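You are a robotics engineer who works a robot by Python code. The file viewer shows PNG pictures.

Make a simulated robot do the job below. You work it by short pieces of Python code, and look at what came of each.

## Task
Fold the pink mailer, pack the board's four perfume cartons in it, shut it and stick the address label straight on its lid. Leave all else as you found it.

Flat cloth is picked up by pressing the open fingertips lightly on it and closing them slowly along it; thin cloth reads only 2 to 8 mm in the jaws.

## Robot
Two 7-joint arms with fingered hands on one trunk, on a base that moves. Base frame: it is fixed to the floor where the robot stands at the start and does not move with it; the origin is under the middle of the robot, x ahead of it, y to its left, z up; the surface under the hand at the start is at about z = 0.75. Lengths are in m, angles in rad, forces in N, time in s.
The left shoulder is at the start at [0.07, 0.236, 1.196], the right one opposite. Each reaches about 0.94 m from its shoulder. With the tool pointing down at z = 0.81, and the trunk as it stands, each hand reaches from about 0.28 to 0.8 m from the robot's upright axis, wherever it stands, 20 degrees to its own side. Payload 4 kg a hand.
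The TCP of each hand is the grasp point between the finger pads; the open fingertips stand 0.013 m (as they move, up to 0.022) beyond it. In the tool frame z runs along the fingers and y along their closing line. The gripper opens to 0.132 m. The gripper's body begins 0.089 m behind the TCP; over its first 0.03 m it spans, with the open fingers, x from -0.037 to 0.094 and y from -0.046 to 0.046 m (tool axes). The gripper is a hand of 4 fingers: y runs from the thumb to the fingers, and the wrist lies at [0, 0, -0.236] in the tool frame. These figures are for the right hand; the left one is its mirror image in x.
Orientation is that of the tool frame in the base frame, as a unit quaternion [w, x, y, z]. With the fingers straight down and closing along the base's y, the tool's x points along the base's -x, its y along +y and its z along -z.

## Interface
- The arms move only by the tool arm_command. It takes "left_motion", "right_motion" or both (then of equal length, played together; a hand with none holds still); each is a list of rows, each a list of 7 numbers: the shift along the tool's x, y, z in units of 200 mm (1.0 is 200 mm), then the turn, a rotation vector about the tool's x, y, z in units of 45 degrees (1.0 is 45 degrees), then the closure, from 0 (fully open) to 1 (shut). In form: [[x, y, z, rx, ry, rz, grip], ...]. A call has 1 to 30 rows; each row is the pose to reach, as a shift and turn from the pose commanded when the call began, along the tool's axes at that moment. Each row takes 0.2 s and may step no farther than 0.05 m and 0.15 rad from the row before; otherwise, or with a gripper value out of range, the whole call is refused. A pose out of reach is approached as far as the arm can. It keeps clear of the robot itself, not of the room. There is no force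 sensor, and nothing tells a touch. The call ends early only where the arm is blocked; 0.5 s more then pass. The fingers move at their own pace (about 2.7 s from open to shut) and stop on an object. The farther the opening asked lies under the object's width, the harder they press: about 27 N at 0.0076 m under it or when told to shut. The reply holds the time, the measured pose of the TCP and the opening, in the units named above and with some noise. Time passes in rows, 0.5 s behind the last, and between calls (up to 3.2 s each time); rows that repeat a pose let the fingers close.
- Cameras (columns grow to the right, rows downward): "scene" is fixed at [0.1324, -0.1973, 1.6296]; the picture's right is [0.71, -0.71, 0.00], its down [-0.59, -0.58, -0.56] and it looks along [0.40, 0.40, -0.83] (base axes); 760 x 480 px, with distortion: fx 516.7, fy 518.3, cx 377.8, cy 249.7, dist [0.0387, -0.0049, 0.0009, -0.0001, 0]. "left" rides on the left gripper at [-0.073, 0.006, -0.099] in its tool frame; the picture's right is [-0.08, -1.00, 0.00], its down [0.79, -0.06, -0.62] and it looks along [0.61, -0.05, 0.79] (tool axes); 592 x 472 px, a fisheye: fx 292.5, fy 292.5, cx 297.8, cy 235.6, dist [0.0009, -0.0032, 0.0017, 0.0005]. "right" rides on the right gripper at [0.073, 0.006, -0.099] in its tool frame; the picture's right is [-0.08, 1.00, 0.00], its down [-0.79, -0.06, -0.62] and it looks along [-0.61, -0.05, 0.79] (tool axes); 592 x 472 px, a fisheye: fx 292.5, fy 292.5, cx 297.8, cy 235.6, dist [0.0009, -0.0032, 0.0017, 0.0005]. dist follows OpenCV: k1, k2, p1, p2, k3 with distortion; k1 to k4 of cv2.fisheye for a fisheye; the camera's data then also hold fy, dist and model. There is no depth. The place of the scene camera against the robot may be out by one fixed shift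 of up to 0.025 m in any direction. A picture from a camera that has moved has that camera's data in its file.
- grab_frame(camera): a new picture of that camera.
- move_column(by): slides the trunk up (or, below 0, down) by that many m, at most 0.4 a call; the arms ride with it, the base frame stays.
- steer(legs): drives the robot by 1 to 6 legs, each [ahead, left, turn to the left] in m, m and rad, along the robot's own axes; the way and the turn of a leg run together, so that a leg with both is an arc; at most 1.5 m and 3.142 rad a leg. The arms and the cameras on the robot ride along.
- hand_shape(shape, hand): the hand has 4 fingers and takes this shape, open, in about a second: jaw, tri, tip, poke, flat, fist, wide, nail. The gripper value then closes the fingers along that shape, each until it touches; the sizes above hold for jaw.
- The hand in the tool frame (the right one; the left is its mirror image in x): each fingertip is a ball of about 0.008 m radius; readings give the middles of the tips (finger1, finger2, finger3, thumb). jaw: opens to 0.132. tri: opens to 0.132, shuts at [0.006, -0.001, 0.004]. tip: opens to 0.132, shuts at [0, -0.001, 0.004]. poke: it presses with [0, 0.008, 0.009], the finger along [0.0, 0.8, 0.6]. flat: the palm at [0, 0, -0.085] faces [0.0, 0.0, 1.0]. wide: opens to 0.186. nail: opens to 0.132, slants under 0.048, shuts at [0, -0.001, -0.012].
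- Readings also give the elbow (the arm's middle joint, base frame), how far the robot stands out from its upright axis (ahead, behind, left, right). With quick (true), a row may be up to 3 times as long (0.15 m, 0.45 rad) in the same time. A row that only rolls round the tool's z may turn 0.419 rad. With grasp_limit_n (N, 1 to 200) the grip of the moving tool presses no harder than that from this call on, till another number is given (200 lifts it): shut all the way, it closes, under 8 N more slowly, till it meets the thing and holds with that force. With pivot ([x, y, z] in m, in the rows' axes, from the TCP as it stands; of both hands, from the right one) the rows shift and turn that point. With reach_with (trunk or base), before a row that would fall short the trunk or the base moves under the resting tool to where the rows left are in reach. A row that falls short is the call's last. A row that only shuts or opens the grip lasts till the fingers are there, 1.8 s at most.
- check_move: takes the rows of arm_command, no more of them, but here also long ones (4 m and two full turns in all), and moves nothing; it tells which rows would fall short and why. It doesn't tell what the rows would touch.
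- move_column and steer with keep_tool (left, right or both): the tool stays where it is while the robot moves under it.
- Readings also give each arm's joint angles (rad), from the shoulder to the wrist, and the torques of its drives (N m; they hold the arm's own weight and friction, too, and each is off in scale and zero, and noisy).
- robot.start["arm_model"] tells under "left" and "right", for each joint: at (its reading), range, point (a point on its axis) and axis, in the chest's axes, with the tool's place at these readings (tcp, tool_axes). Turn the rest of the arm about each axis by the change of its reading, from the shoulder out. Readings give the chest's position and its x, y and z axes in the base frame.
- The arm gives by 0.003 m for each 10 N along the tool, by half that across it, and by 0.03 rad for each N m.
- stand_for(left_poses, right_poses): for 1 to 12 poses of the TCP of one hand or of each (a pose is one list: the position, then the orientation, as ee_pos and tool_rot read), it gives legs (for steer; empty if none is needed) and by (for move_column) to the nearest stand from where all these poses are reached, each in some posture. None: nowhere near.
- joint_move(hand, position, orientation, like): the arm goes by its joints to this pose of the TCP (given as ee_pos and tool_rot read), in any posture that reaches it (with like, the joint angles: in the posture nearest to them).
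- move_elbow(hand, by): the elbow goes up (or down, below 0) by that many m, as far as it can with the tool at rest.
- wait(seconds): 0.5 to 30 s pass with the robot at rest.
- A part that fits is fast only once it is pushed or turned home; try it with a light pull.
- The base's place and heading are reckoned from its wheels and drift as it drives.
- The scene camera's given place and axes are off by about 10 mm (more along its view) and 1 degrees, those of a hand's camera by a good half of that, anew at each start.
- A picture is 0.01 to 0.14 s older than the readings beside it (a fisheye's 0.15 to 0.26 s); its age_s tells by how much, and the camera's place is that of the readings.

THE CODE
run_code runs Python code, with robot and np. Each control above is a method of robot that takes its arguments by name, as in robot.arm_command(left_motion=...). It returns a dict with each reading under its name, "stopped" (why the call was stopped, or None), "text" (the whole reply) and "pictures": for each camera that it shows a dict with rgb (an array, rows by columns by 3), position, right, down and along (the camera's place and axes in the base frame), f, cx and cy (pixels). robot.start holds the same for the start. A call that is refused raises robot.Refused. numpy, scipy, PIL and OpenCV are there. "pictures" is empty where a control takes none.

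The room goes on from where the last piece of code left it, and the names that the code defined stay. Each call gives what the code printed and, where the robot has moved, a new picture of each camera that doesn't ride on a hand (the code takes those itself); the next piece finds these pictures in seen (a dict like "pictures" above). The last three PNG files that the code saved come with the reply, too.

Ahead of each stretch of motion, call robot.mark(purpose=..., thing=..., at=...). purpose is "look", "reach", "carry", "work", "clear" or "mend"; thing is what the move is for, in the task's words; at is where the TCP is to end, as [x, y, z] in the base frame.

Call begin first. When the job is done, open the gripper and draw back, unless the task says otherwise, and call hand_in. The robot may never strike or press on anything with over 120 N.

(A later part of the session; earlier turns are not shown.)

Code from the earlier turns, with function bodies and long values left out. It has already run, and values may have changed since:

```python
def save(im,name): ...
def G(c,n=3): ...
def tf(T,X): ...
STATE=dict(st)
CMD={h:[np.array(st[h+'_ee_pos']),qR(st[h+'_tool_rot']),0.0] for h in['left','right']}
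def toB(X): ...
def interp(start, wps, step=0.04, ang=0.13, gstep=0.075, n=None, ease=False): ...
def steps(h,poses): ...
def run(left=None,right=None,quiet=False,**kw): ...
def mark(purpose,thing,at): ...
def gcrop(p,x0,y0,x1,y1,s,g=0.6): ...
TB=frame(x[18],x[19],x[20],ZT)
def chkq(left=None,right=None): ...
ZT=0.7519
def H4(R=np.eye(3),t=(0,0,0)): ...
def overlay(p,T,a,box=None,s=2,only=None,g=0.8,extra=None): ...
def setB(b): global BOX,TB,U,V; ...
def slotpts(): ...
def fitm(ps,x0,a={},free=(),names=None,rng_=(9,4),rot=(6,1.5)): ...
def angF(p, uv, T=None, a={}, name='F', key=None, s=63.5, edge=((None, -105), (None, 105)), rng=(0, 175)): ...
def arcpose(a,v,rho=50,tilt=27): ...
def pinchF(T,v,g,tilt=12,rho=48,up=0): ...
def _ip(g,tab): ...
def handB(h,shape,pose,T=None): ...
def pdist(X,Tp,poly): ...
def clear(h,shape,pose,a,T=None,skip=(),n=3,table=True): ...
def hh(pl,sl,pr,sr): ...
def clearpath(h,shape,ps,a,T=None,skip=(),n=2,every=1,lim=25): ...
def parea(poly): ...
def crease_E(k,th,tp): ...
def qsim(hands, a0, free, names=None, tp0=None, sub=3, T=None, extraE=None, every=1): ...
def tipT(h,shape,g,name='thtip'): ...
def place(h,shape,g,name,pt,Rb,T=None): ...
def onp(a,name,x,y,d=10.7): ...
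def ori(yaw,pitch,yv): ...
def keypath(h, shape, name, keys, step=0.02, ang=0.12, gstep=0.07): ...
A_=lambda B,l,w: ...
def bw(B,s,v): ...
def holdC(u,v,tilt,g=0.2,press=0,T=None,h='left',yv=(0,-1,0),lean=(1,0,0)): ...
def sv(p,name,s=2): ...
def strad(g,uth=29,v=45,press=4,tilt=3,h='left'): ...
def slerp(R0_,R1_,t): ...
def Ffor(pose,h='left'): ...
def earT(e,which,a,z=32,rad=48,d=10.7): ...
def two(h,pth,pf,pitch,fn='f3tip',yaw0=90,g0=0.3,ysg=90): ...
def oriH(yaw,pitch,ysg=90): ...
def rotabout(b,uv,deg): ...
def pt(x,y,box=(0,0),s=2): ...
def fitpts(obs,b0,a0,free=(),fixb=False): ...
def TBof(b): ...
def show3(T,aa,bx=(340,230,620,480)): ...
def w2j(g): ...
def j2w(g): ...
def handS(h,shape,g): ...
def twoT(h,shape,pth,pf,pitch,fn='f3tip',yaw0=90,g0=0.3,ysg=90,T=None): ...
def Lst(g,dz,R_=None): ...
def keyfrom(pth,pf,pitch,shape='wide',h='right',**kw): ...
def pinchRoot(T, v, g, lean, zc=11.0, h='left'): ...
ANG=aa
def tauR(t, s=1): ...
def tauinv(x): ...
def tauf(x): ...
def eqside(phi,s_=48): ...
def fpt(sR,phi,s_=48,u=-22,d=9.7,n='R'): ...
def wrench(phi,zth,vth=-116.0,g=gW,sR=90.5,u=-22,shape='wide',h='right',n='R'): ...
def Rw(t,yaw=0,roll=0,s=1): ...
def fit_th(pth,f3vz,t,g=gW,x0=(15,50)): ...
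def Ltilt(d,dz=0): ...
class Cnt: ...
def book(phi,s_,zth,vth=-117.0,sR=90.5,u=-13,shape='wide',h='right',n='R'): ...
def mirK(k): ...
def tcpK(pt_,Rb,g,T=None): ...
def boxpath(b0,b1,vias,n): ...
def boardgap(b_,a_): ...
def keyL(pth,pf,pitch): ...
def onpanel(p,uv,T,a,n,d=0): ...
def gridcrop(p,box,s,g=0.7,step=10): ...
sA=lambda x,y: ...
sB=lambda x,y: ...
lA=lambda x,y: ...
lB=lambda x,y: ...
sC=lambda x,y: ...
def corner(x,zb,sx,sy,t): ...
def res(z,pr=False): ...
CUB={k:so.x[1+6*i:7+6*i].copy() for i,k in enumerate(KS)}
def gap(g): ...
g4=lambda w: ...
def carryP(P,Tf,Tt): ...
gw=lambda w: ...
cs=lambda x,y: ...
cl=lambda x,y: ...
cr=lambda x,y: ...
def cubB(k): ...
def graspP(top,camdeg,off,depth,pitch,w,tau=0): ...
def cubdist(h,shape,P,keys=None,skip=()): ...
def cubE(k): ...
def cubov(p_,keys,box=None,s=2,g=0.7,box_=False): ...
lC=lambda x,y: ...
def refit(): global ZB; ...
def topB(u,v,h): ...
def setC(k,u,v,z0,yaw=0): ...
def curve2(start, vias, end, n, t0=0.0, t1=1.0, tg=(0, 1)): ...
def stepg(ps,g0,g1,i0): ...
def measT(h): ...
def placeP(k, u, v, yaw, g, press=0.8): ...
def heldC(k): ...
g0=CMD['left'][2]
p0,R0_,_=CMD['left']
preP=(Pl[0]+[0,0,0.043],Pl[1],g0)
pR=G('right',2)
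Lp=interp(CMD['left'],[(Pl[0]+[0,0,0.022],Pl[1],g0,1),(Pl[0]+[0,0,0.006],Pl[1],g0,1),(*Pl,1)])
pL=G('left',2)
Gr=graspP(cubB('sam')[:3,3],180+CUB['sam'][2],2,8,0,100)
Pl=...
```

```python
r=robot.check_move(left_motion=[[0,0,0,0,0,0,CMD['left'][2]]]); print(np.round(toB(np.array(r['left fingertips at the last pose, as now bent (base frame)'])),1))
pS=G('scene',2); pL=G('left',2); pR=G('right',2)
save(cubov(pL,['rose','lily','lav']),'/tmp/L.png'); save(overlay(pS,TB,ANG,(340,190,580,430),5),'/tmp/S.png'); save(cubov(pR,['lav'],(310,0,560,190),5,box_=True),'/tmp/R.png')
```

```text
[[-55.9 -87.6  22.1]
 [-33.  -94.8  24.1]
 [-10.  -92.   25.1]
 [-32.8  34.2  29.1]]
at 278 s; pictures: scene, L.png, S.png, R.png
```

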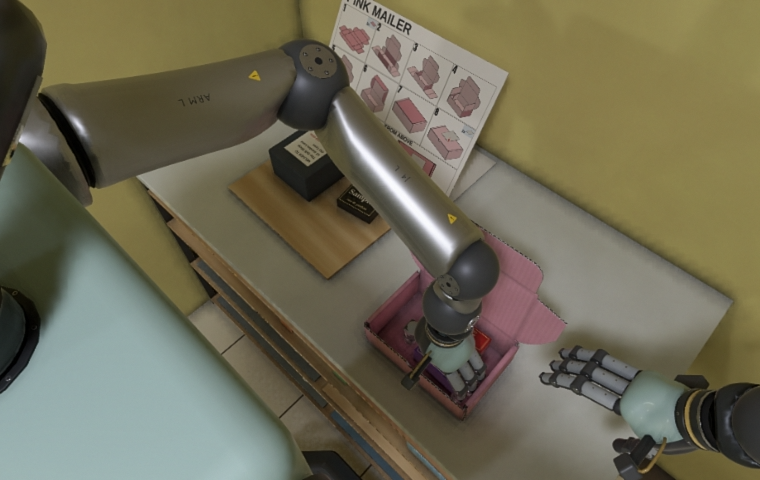

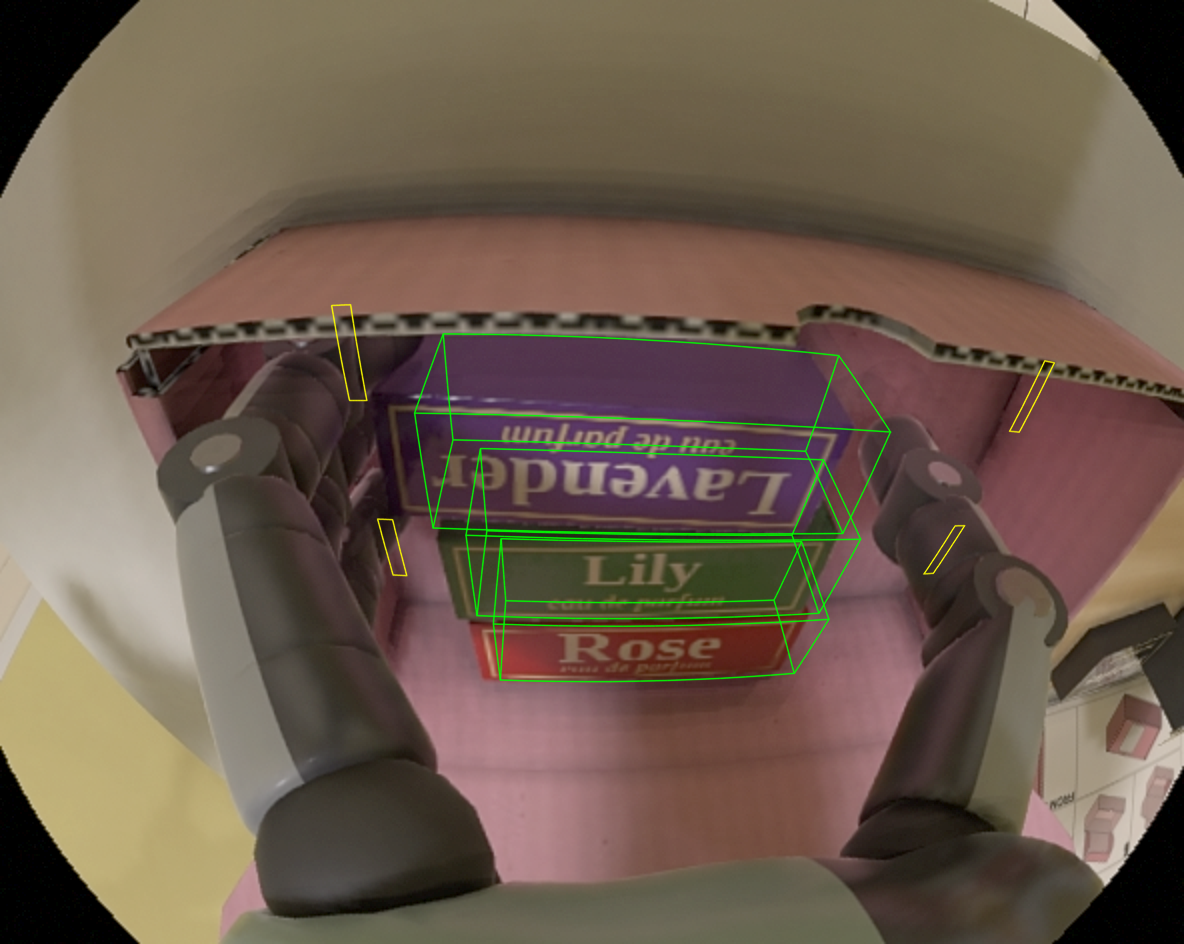

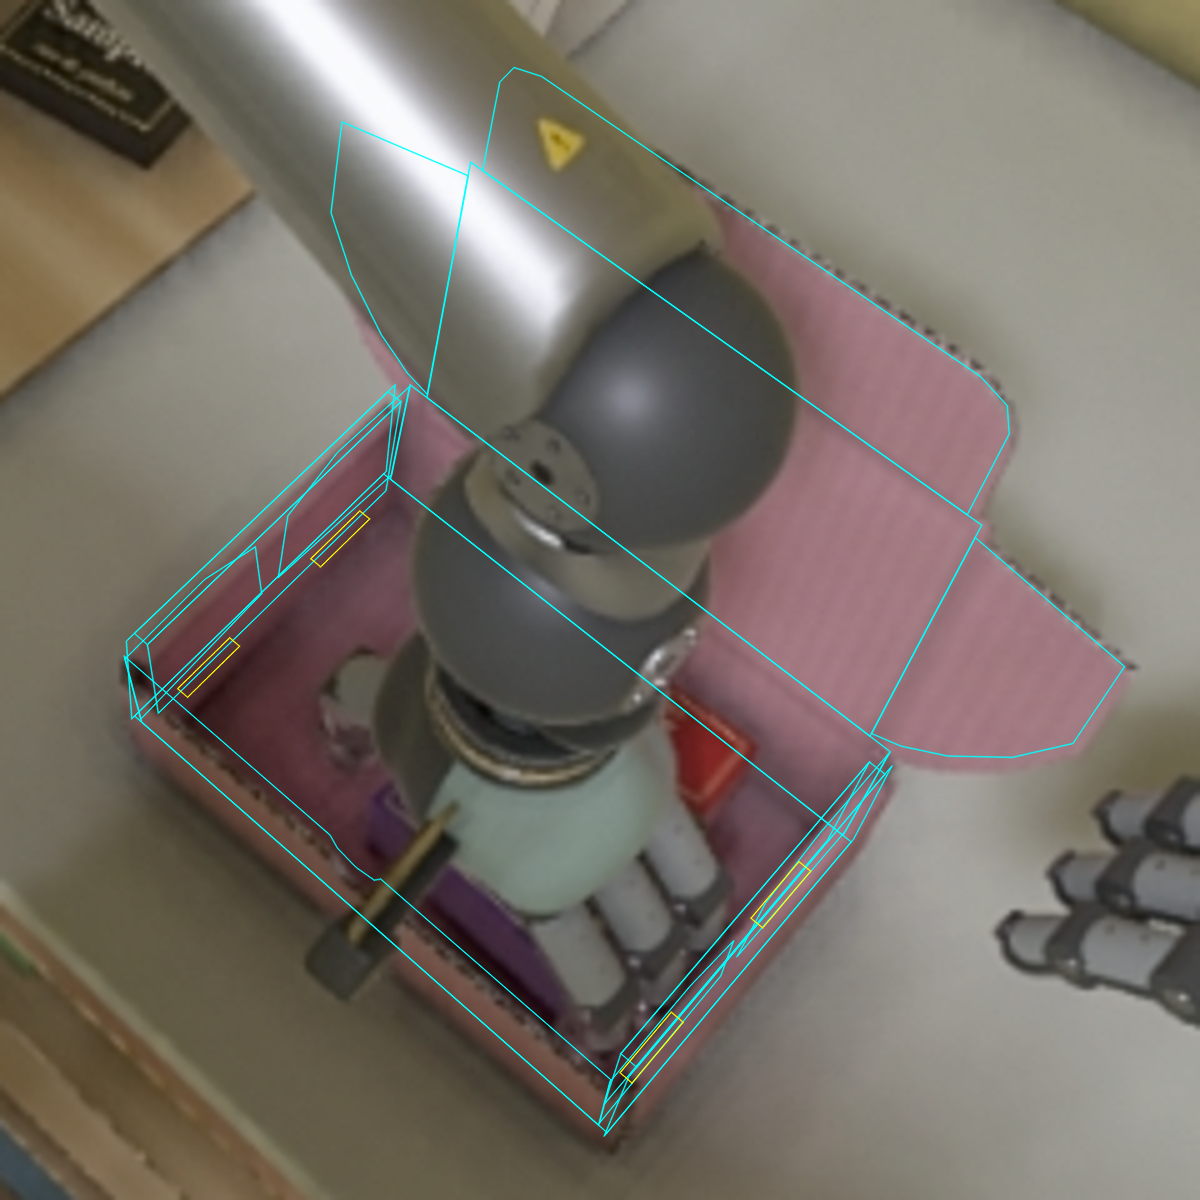

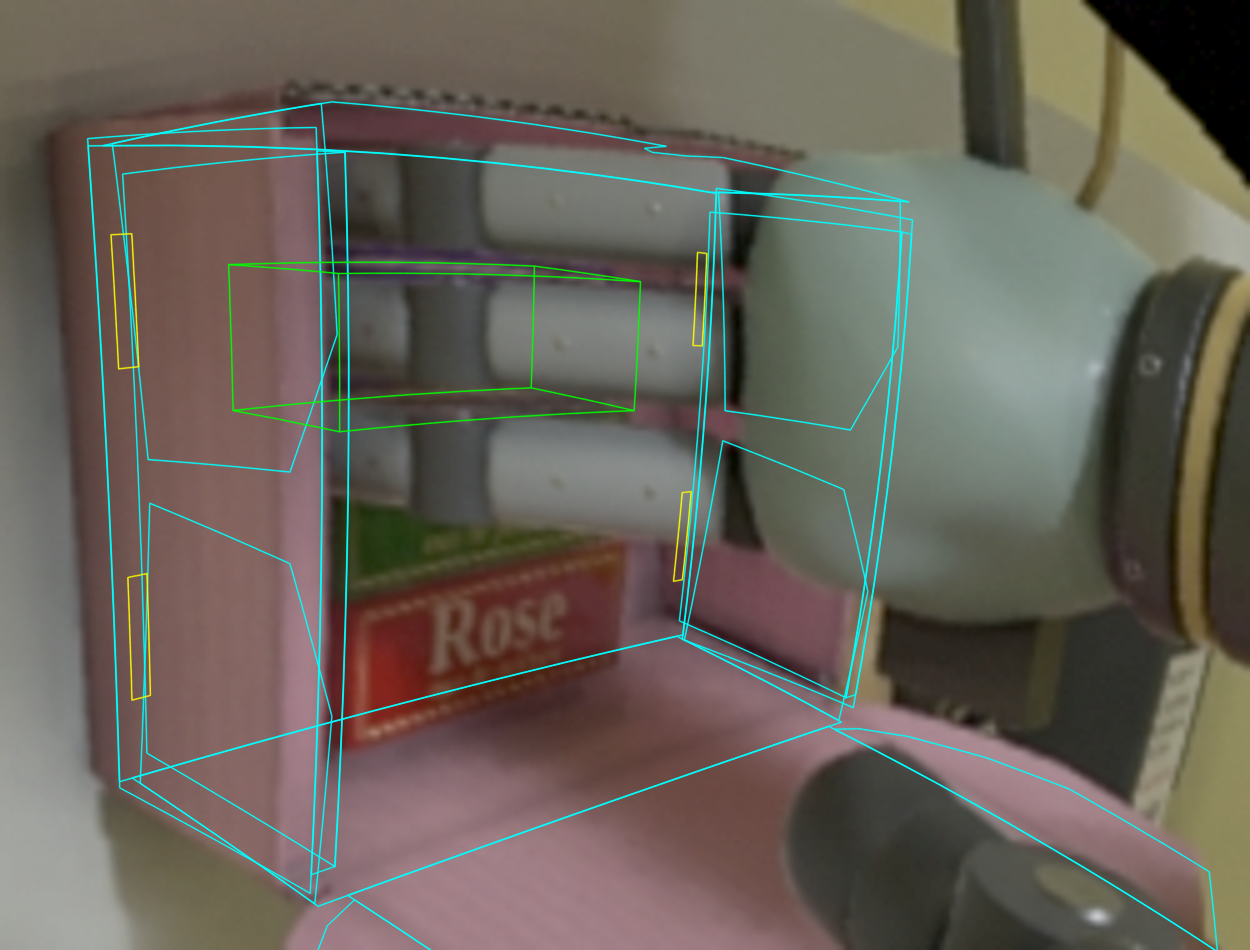

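```python
Gr=graspP(cubB('sam')[:3,3],180+CUB['sam'][2],0,8,-2,98)
pre=(Gr[0]+[0,0,0.035],Gr[1],Gr[2]); p0,R0_,g0=CMD['left']
Lp=interp(CMD['left'],[(p0+[0,0.001,0.008],R0_,g0,1),(p0+[0,0.002,0.03],R0_,g0,1)])
Lp+=curve2(Lp[-1],[p0+[0.003,0.005,0.11],np.r_[0.42,0.27,0.88],pre[0]+[-0.04,0,0.03]],pre,14,0.1,1)
Lp=stepg(Lp,g0,Gr[2],8)
clearpath('left','wide',Lp,ANG,lim=30); print([cubdist('left','wide',P)[0] for P in Lp]); s_=steps('left',Lp); c_=chkq(Lp); print(s_,c_)
```

```text
0 [('iR', 5.2, 'f3M'), ('F', 7.1, 'f1M')]
  1 [('iR', 7.2, 'f3tip'), ('rR', 8.6, 'f2D')]
  2 [('iR', 12.1, 'f1tip'), ('F', 12.2, 'f1tip')]
  3 [('F', 18.6, 'f1tip'), ('iR', 30.8, 'f1tip')]
  4 [('rL', 28.6, 'thtip'), ('F', 29.0, 'f1tip')]
[('lav', (1.7, 'f2tip')), ('lav', (12.1, 'f2tip')), ('lav', (24.7, 'f2tip')), ('lav', (38.6, 'f2tip')), ('lav', (50.4, 'f1tip')), ('lav', (59.2, 'f1tip')), ('lav', (68.0, 'f1tip')), ('rose', (89.7, 'f3tip')), ('sam', (122.5, 'thtip')), ('sam', (101.0, 'thtip')), ('disp', (68.1, 'thtip')), ('disp', (42.8, 'thtip')), ('disp', (29.4, 'thtip')), ('disp', (23.0, 'thtip')), ('disp', (20.2, 'thM')), ('disp', (19.3, 'thM'))]
(np.float64(0.049633110624320104), np.float64(0.014647976487433772)) every row is in reach
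at 278 s; pictures: scene
```

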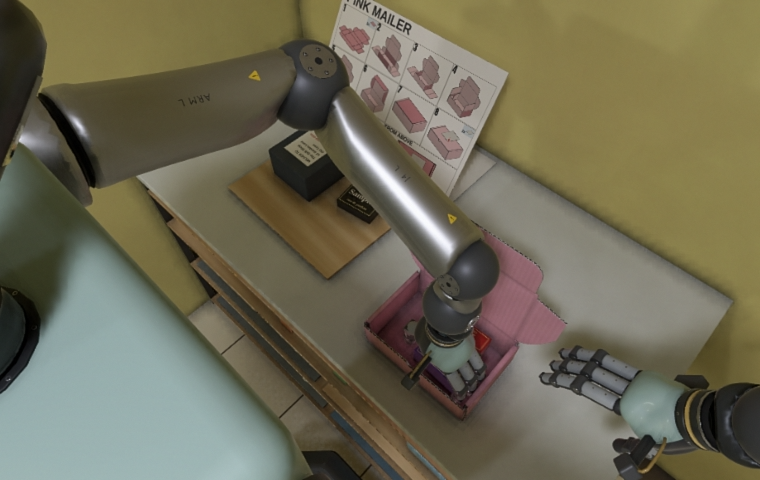

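```python
mark('reach','Samples perfume carton',Gr[0])
r=run(left=Lp)
pS=G('scene',3); pL=G('left',3); pR=G('right',2)
save(cubov(pL,['sam','disp','label']),'/tmp/L.png'); save(cubov(pS,['rose','lily','lav'],(340,190,580,430),5,box_=True),'/tmp/S.png'); save(gcrop(pS,340,190,580,430,5,0.7),'/tmp/s.png')
```

```text
["left joints allow a turn about the tool's z of: [4.014, -2.269]"]
t 281.4
left B [129.1 313.4  61.4] dev [-1.5 -1.2 -1. ] rot dev [-0.1  0.2 -0.1] w 0.096 g 0.482
   tips [[113.8, 254.9, 57.4], [135.2, 258.2, 55.5], [159.2, 261.3, 54.4], [121.1, 370.7, 57.4]]
   q [1.534, 0.597, -2.115, 1.276, -1.04, 0.155, 0.86] tau [20.63, -0.71, 5.94, -2.21, -0.14, 0.03, 0.01]
at 281 s; pictures: scene, L.png, S.png, s.png
```

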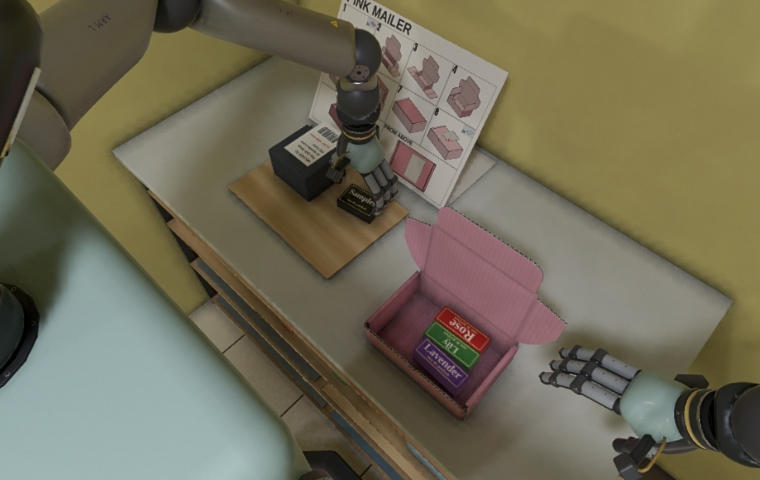

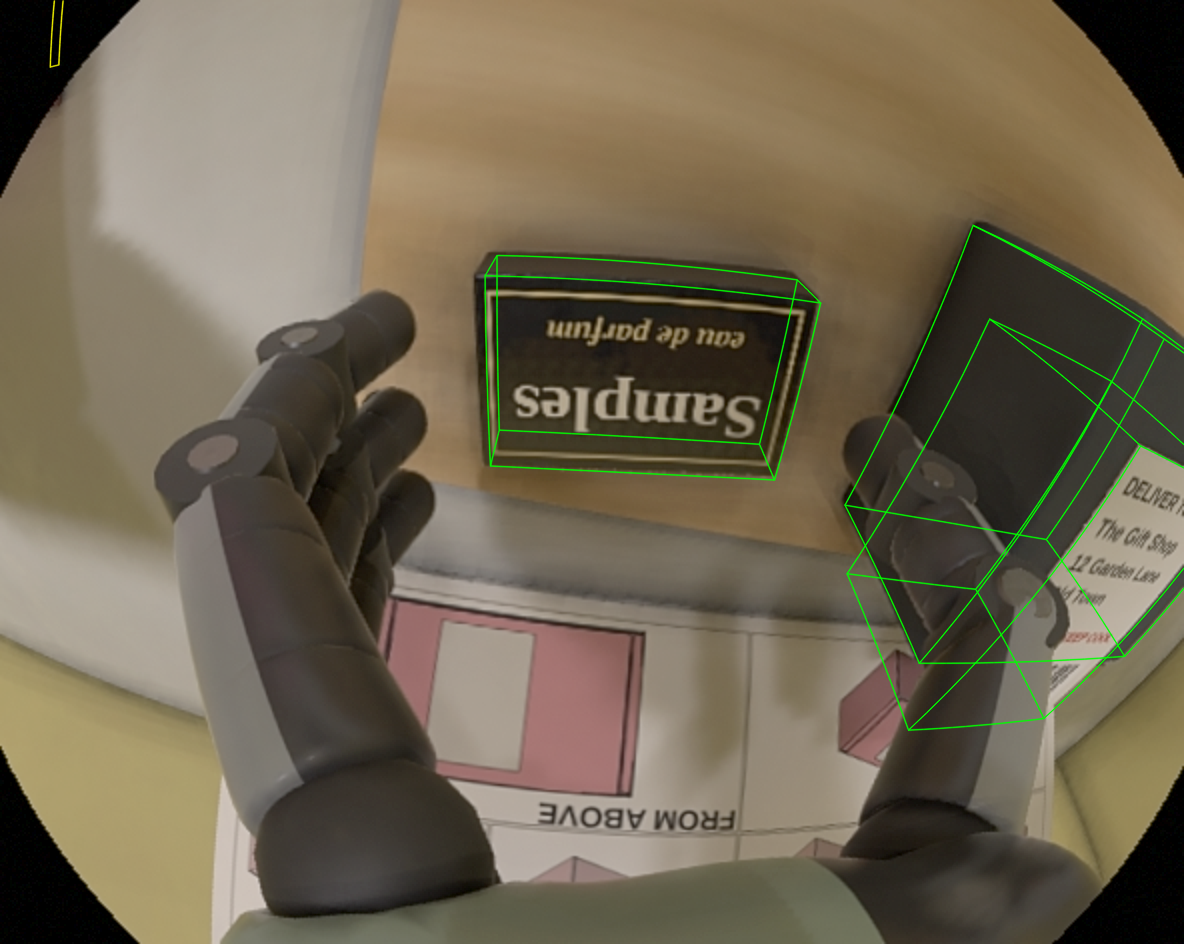

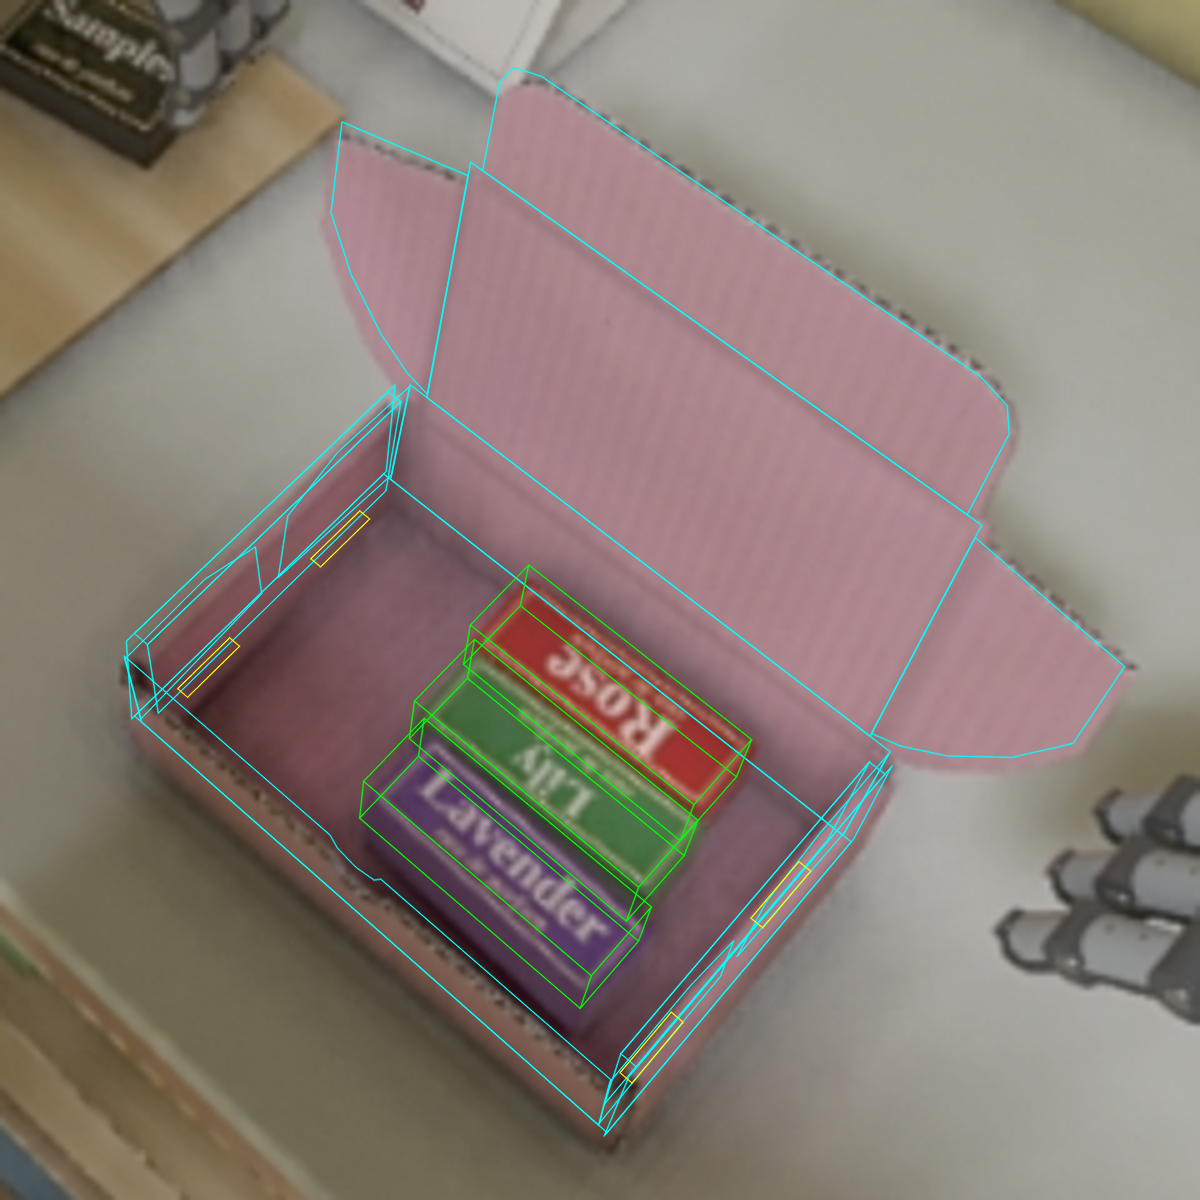

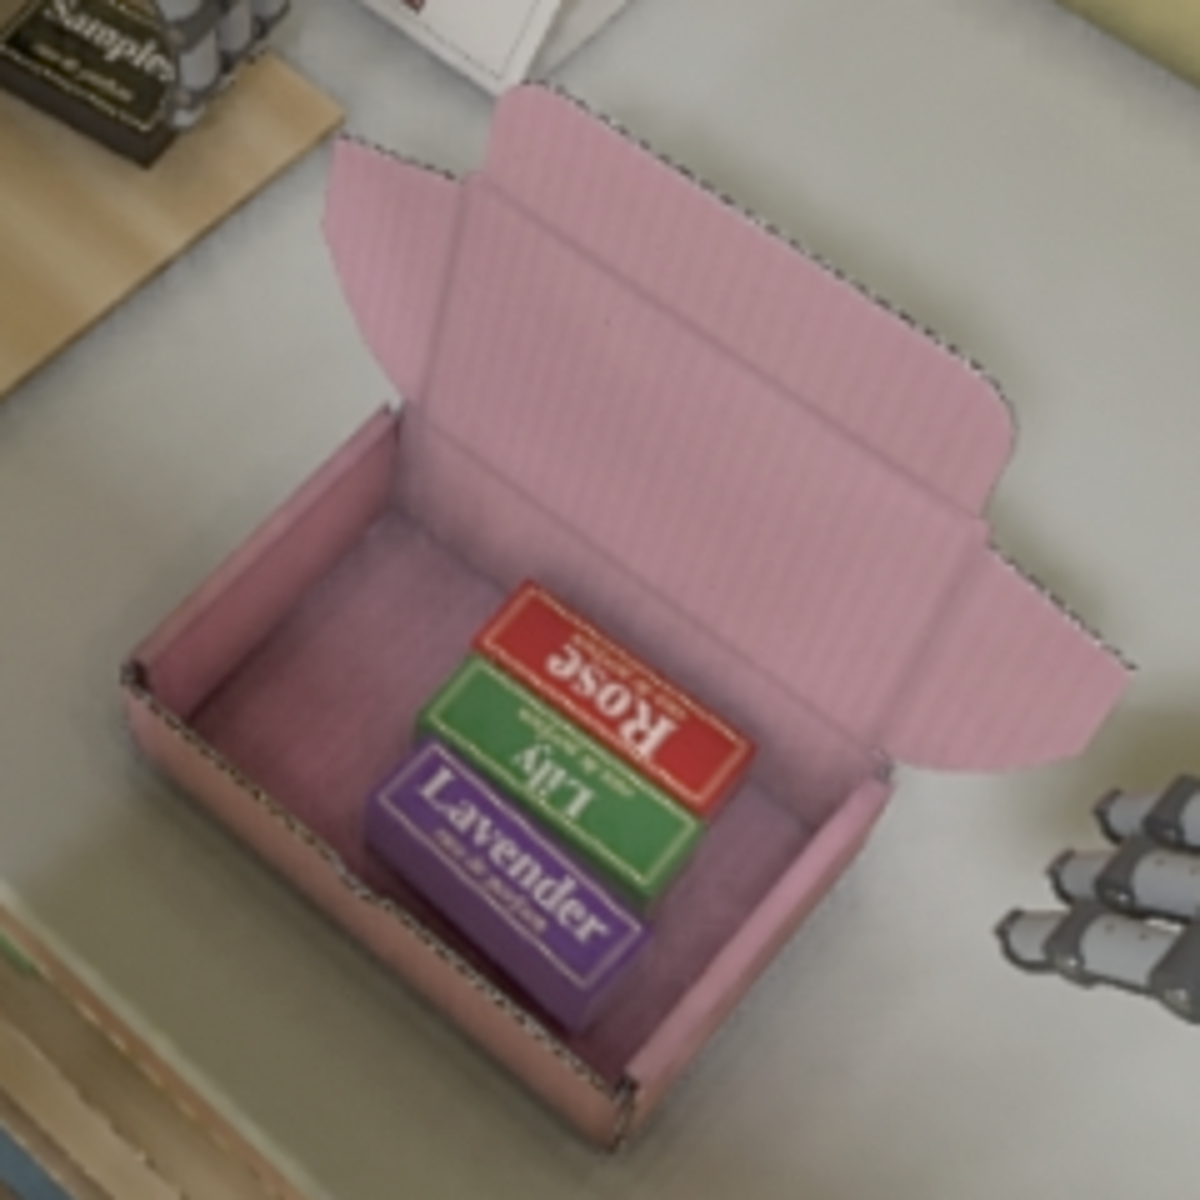

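```python
pD=pL
nm=[('wL',(53.5,-109.5)),('wR',(53.5,109.5)),('lid',(135,-97)),('lid',(135,97)),('base',(-70.5,-110)),('F',(63.5,105)),('F',(63.5,-105))]
o0=[(343,120),(1120,663),(978,520),(468,160),(598,1135),(602,1075),(125,655)]; o1=[(338,135),(1137,668),(987,522),(468,174),(612,1153),(622,1088),(128,678)]
f0=fitpts([(pS,cs(*a_),*n_) for a_,n_ in zip(o0,nm)],BOX,ANG,('lid',)); f1=fitpts([(pS,cs(*a_),*n_) for a_,n_ in zip(o1,nm)],BOX,ANG,('lid',)); print(f0[0],f1[0],f0[1]['lid'],f1[1]['lid'])
Told=TB.copy(); setB(BOX+f1[0]-f0[0]); print(BOX)
for k in('rose','lily','lav'):
    x=CUB[k]; c=tf(TB@np.linalg.inv(Told),np.r_[x[:2],x[6]]/1000)*1000; x[:2]=c[:2]; x[2]+=f1[0][2]-f0[0][2]
save(cubov(pS,['rose','lily','lav'],(340,190,580,430),5,box_=True),'/tmp/S.png')
Gr=graspP(cubB('sam')[:3,3],180+CUB['sam'][2],0,8,-2,98); Gr=(Gr[0],Gr[1],CMD['left'][2])
Lp=interp(CMD['left'],[(Gr[0]+[0,0,0.017],Gr[1],Gr[2],1),(Gr[0]+[0,0,0.004],Gr[1],Gr[2],1),(*Gr,1)])+[(Gr[0],Gr[1],gw(65))]
r=run(left=Lp,grasp_limit_n=14)
pL=G('left',2); save(cubov(pL,['sam']),'/tmp/L.png'); print(np.round(np.array(STATE['left_fingertips'])*1000,1))
GT=measT('left'); g0=CMD['left'][2]; CG=cubB('sam')
for u,v in((0,61),(-1,62),(0,60)):
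    Pl=placeP('sam',u,v,-90,gw(88),0); print(np.round(toB(Pl[0]),1),cubdist('left','wide',Pl),clear('left','wide',Pl,ANG,n=7))
```

```text
res [1.  0.4 0.6 0.8 1.3 0.8 1.9]
res [0.8 1.3 1.5 1.  2.1 1.6 1.5]
[ 0.4558 -0.0195  0.3071] [ 0.453  -0.0248  1.7373] 1.7 1.1
[ 0.4533 -0.0262  1.9802]
["left joints allow a turn about the tool's z of: [4.014, -2.443]"]
t 283.5
left B [141.  315.9  27.1] dev [-0.4 -0.5 -0.3] rot dev [ 0.   0.1 -0.1] w 0.0803 g 0.659
   tips [[123.0, 265.3, 23.0], [145.7, 268.5, 21.9], [168.6, 271.9, 20.5], [135.9, 365.7, 22.8]]
   q [1.494, 0.559, -2.164, 1.218, -0.969, 0.169, 0.864] tau [20.17, -0.69, 5.59, -1.85, 0.05, 0.0, -0.02]
[[-23.1  48.4   4.9]
 [ -0.2  47.6   5.2]
 [ 23.   46.7   5.7]
 [  0.3 -50.    4.3]]
[-1.5 61.3 18.6] [('lav', (9.7, 'f3M')), ('rose', (16.7, 'thM')), ('lily', (32.2, 'thM'))] [('base', (3.0, 'f3tip')), ('table', (4.7, 'f3tip')), ('F', (6.4, 'f3M')), ('iL', (6.5, 'f1P')), ('rL', (7.1, 'f1P')), ('B', (9.7, 'thM')), ('lid', (9.7, 'thP'))]
[-2.5 62.3 18.6] [('lav', (11.1, 'f3M')), ('rose', (17.7, 'thM')), ('lily', (32.3, 'thM'))] [('base', (3.0, 'f3tip')), ('table', (4.7, 'f3tip')), ('F', (5.4, 'f3M')), ('iL', (5.5, 'f1P')), ('rL', (6.2, 'f1P')), ('eFL', (10.1, 'f1P')), ('B', (10.7, 'thM'))]
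[-1.5 60.3 18.6] [('lav', (9.0, 'f3M')), ('rose', (15.7, 'thM')), ('lily', (31.5, 'thM'))] [('base', (3.0, 'f3tip')), ('table', (4.7, 'f3tip')), ('F', (6.4, 'f3M')), ('iL', (7.4, 'f1P')), ('rL', (8.1, 'f1P')), ('B', (9.7, 'thM')), ('lid', (9.7, 'thP'))]
at 284 s; pictures: scene, S.png, L.png
```

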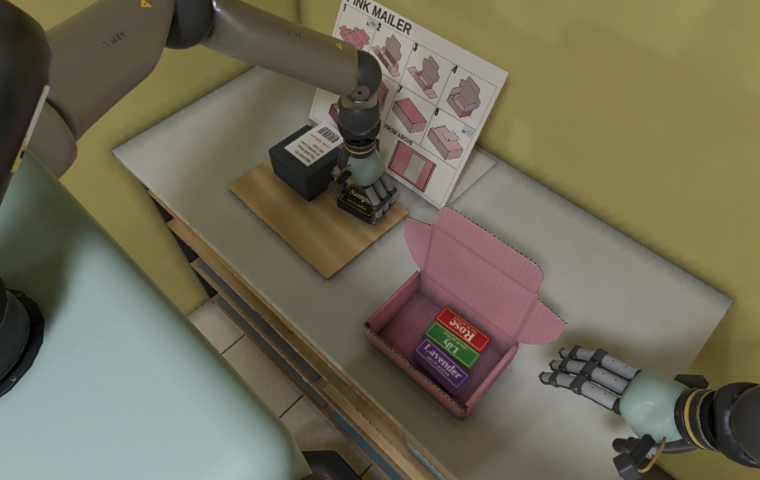

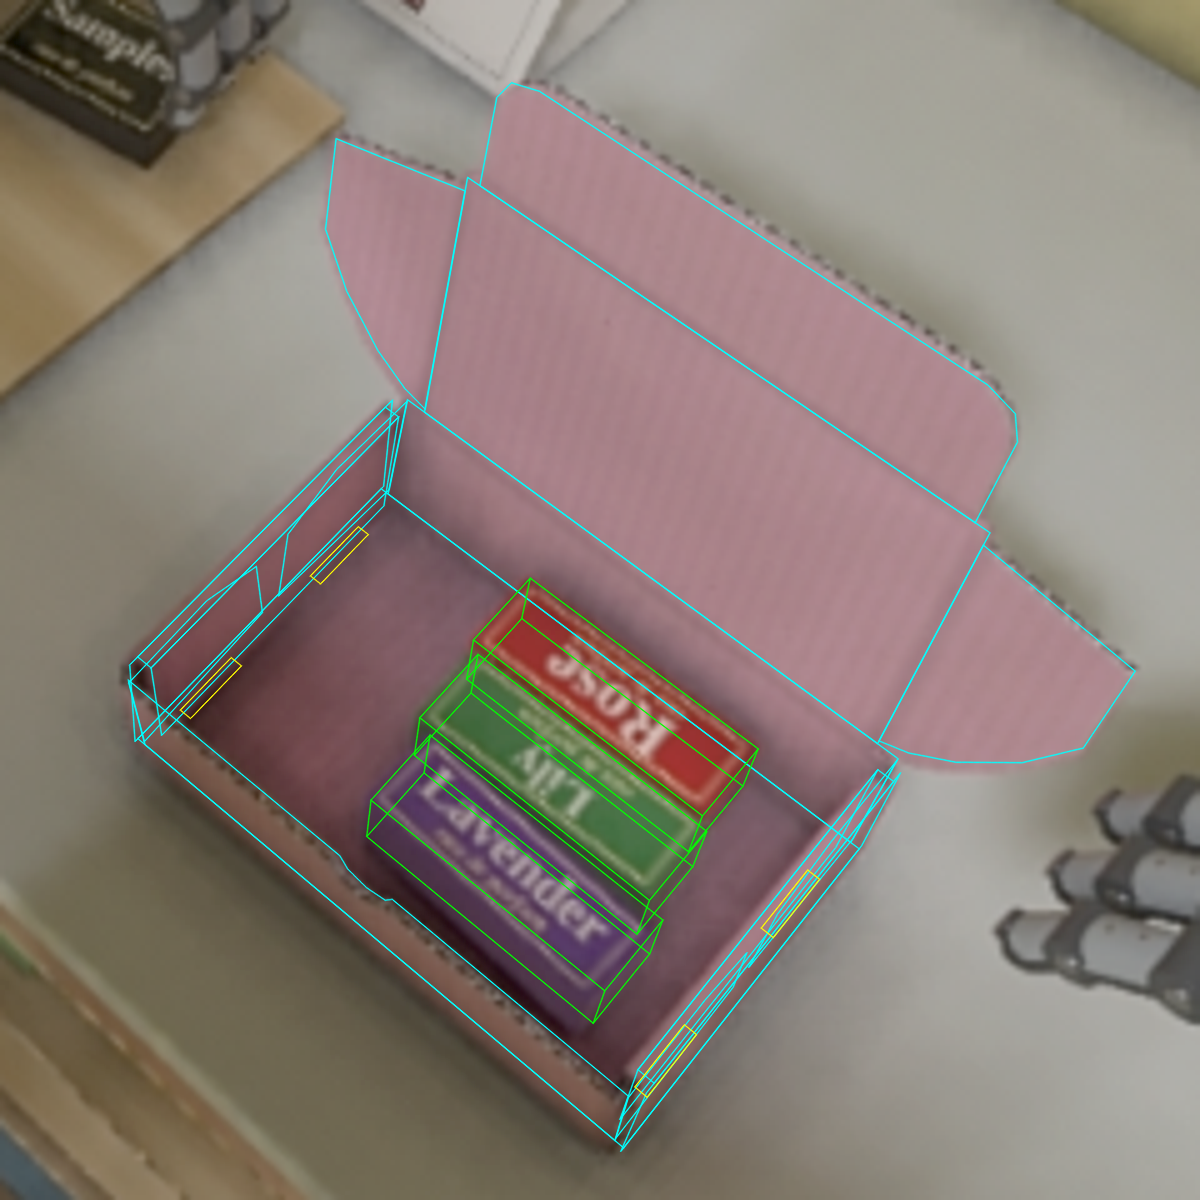

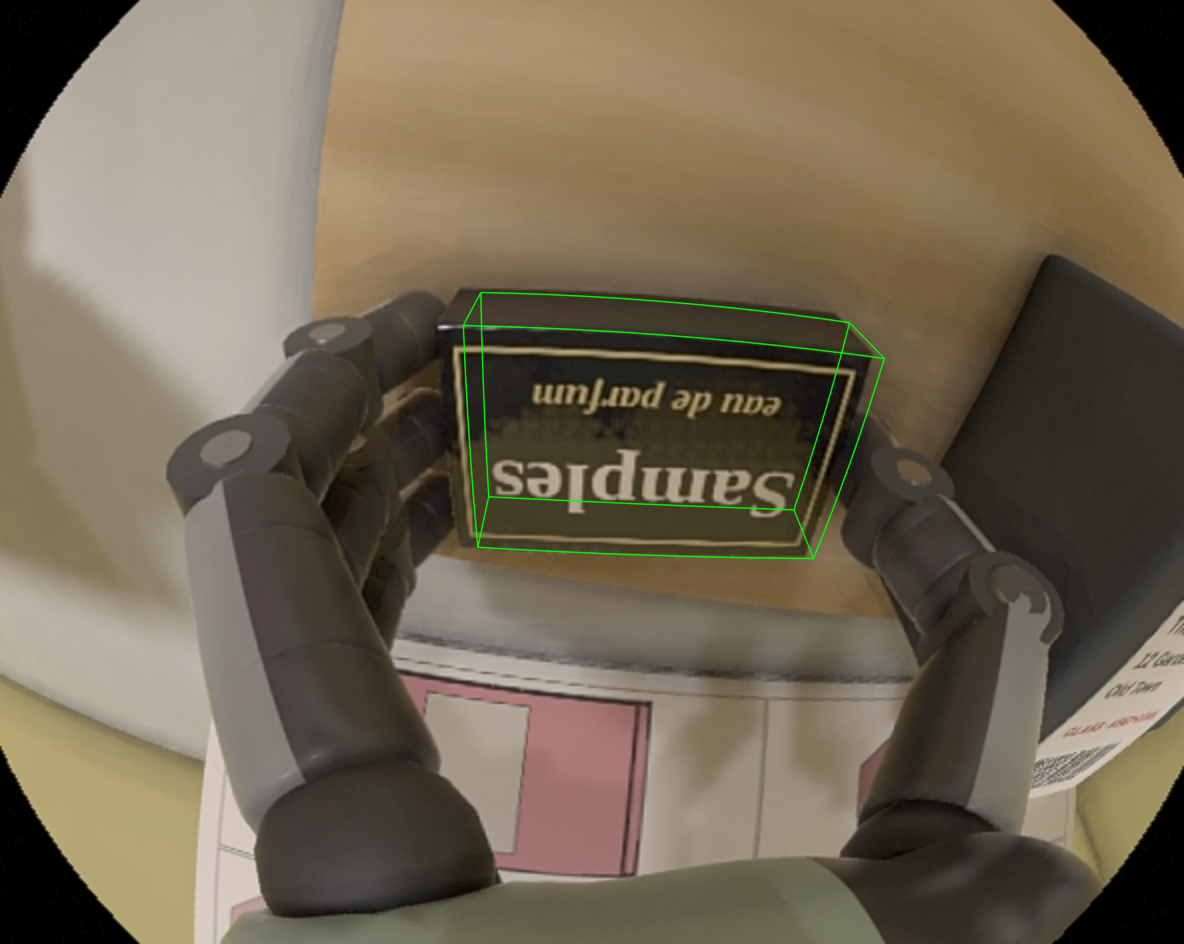

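```python
Pl=placeP('sam',1.5,63,-90,g0,0); p0,R0_,_=CMD['left']; preP=(Pl[0]+[0,0,0.04],Pl[1],g0)
Lp=interp(CMD['left'],[(p0+[0,0,0.01],R0_,g0,1),(p0+[-0.002,-0.002,0.03],R0_,g0,1)])
Lp+=curve2(Lp[-1],[p0+[-0.05,-0.02,0.095],np.r_[0.42,0.2,0.865],preP[0]+[-0.006,-0.005,0.085]],preP,16,0.03,0.8)
for P in Lp: print(np.round(toB(P[0])),clear('left','wide',(P[0],P[1],gw(82)),ANG,n=1,table=False)[0],cubdist('left','wide',(P[0],P[1],gw(82)),['disp'])[0],'bottom z',round(toB(P[0])[2]-15))
s_=steps('left',Lp); c_=chkq(Lp); print(s_,c_)
```

```text
[141. 316.  37.] ('wL', (112.0, 'f1P')) ('disp', (20.6, 'thP')) bottom z 22
[139. 315.  57.] ('wL', (105.3, 'f1P')) ('disp', (26.9, 'thM')) bottom z 42
[131. 311.  68.] ('wL', (98.2, 'f1P')) ('disp', (30.7, 'thM')) bottom z 53
[119. 306.  78.] ('wL', (91.3, 'f1P')) ('disp', (38.4, 'thD')) bottom z 63
[104. 297.  88.] ('wL', (82.1, 'f2P')) ('disp', (49.0, 'thtip')) bottom z 73
[ 87. 285.  96.] ('wL', (63.7, 'f3P')) ('disp', (64.0, 'thtip')) bottom z 81
[ 69. 269. 104.] ('wL', (48.7, 'f3P')) ('disp', (84.4, 'thtip')) bottom z 89
[ 51. 248. 109.] ('wL', (46.3, 'f3P')) ('disp', (109.6, 'thtip')) bottom z 94
[ 34. 225. 114.] ('wL', (51.1, 'conn')) ('disp', (139.0, 'thtip')) bottom z 99
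[ 20. 198. 116.] ('wL', (48.2, 'conn')) ('disp', (171.8, 'thtip')) bottom z 101
[ 10. 170. 117.] ('wL', (37.0, 'thP')) ('disp', (206.1, 'thtip')) bottom z 102
[  2. 143. 115.] ('wL', (17.4, 'thP')) ('disp', (239.7, 'thtip')) bottom z 100
[ -2. 118. 111.] ('wL', (17.9, 'thP')) ('disp', (257.5, 'cam')) bottom z 96
[ -4.  97. 105.] ('wL', (17.9, 'thP')) ('disp', (267.5, 'cam')) bottom z 90
[-4. 80. 96.] ('lid', (17.1, 'thP')) ('disp', (274.5, 'cam')) bottom z 81
[-3. 70. 84.] ('rL', (8.6, 'f1tip')) ('disp', (279.0, 'cam')) bottom z 69
[-1. 64. 72.] ('iL', (5.2, 'f1tip')) ('disp', (278.9, 'cam')) bottom z 57
[ 0. 63. 59.] ('iL', (5.9, 'f1tip')) ('disp', (275.4, 'cam')) bottom z 44
(np.float64(0.030079548401497586), np.float64(0.15325526175875928)) every row is in reach
at 284 s; pictures: scene
```

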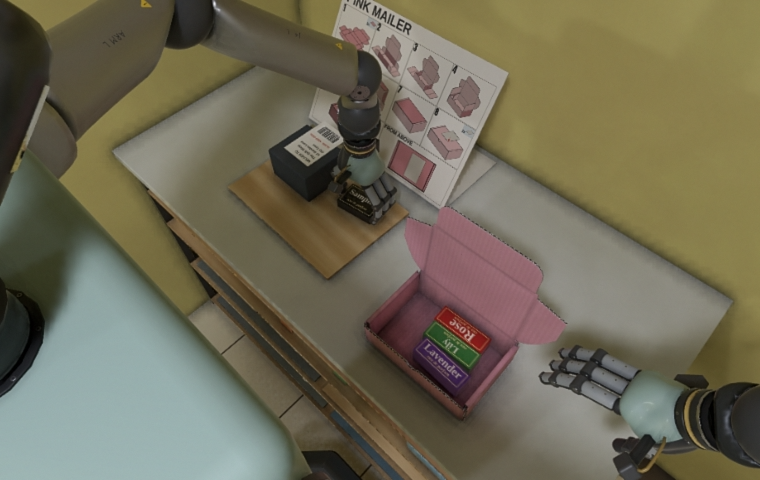

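```python
Lp=interp(CMD['left'],[(p0+[0,0,0.01],R0_,g0,1),(p0+[-0.002,-0.002,0.03],R0_,g0,1)])
mid=(preP[0]+[-0.001,-0.001,0.022],preP[1],g0)
Lp+=curve2(Lp[-1],[p0+[-0.05,-0.02,0.095],np.r_[0.42,0.2,0.86],mid[0]+[-0.008,-0.005,0.05]],mid,16,0.0,0.86)+[(preP[0]+[0,0,0.009],preP[1],g0),preP]
clearpath('left','wide',[(P[0],P[1],gw(82)) for P in Lp],ANG,lim=20,n=1)
s_=steps('left',Lp); c_=chkq(Lp); print(s_,c_); assert c_.startswith('every') and s_[0]<0.05 and s_[1]<0.15
mark('carry','Samples perfume carton',Pl[0])
r=run(left=Lp); print(np.round(np.array(STATE['left_fingertips'])*1000,1)); heldC('sam')
pS=G('scene',2); pL=G('left',2); pR=G('right',2)
save(cubov(pL,['sam','lav','lily','rose'],box_=True),'/tmp/L.png'); sv(pL,'/tmp/l.png'); save(cubov(pR,['sam'],(310,0,560,190),5),'/tmp/R.png')
```

```text
14 [('lid', 19.2, 'thP')]
  15 [('lid', 17.5, 'thP')]
  16 [('rL', 15.3, 'f1tip')]
  17 [('iL', 10.7, 'f1tip')]
  18 [('iL', 5.9, 'f1tip')]
  19 [('iL', 5.9, 'f1tip')]
(np.float64(0.030251835947212487), np.float64(0.13712085013032158)) every row is in reach
["left joints allow a turn about the tool's z of: [3.142, -3.142]"]
t 288.0
left B [ 0.5 61.6 59.1] dev [ 0.5 -1.7  0.5] rot dev [ 0.1 -0.1  0.1] w 0.0791 g 0.659
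   tips [[-46.4, 85.2, 52.9], [-45.8, 62.0, 52.5], [-46.2, 38.9, 52.4], [50.5, 61.4, 54.9]]
   q [1.616, 0.115, -2.208, 1.693, -0.974, -0.033, 0.017] tau [18.96, 0.08, 6.3, -0.16, -0.12, -0.12, 0.05]
[[-23.3  46.9   7. ]
 [ -0.1  46.3   6.5]
 [ 23.   46.7   5.7]
 [  0.3 -50.    4.3]]
sam [ 2.  61.3 43.9] -89.9
at 288 s; pictures: scene, L.png, l.png, R.png
```

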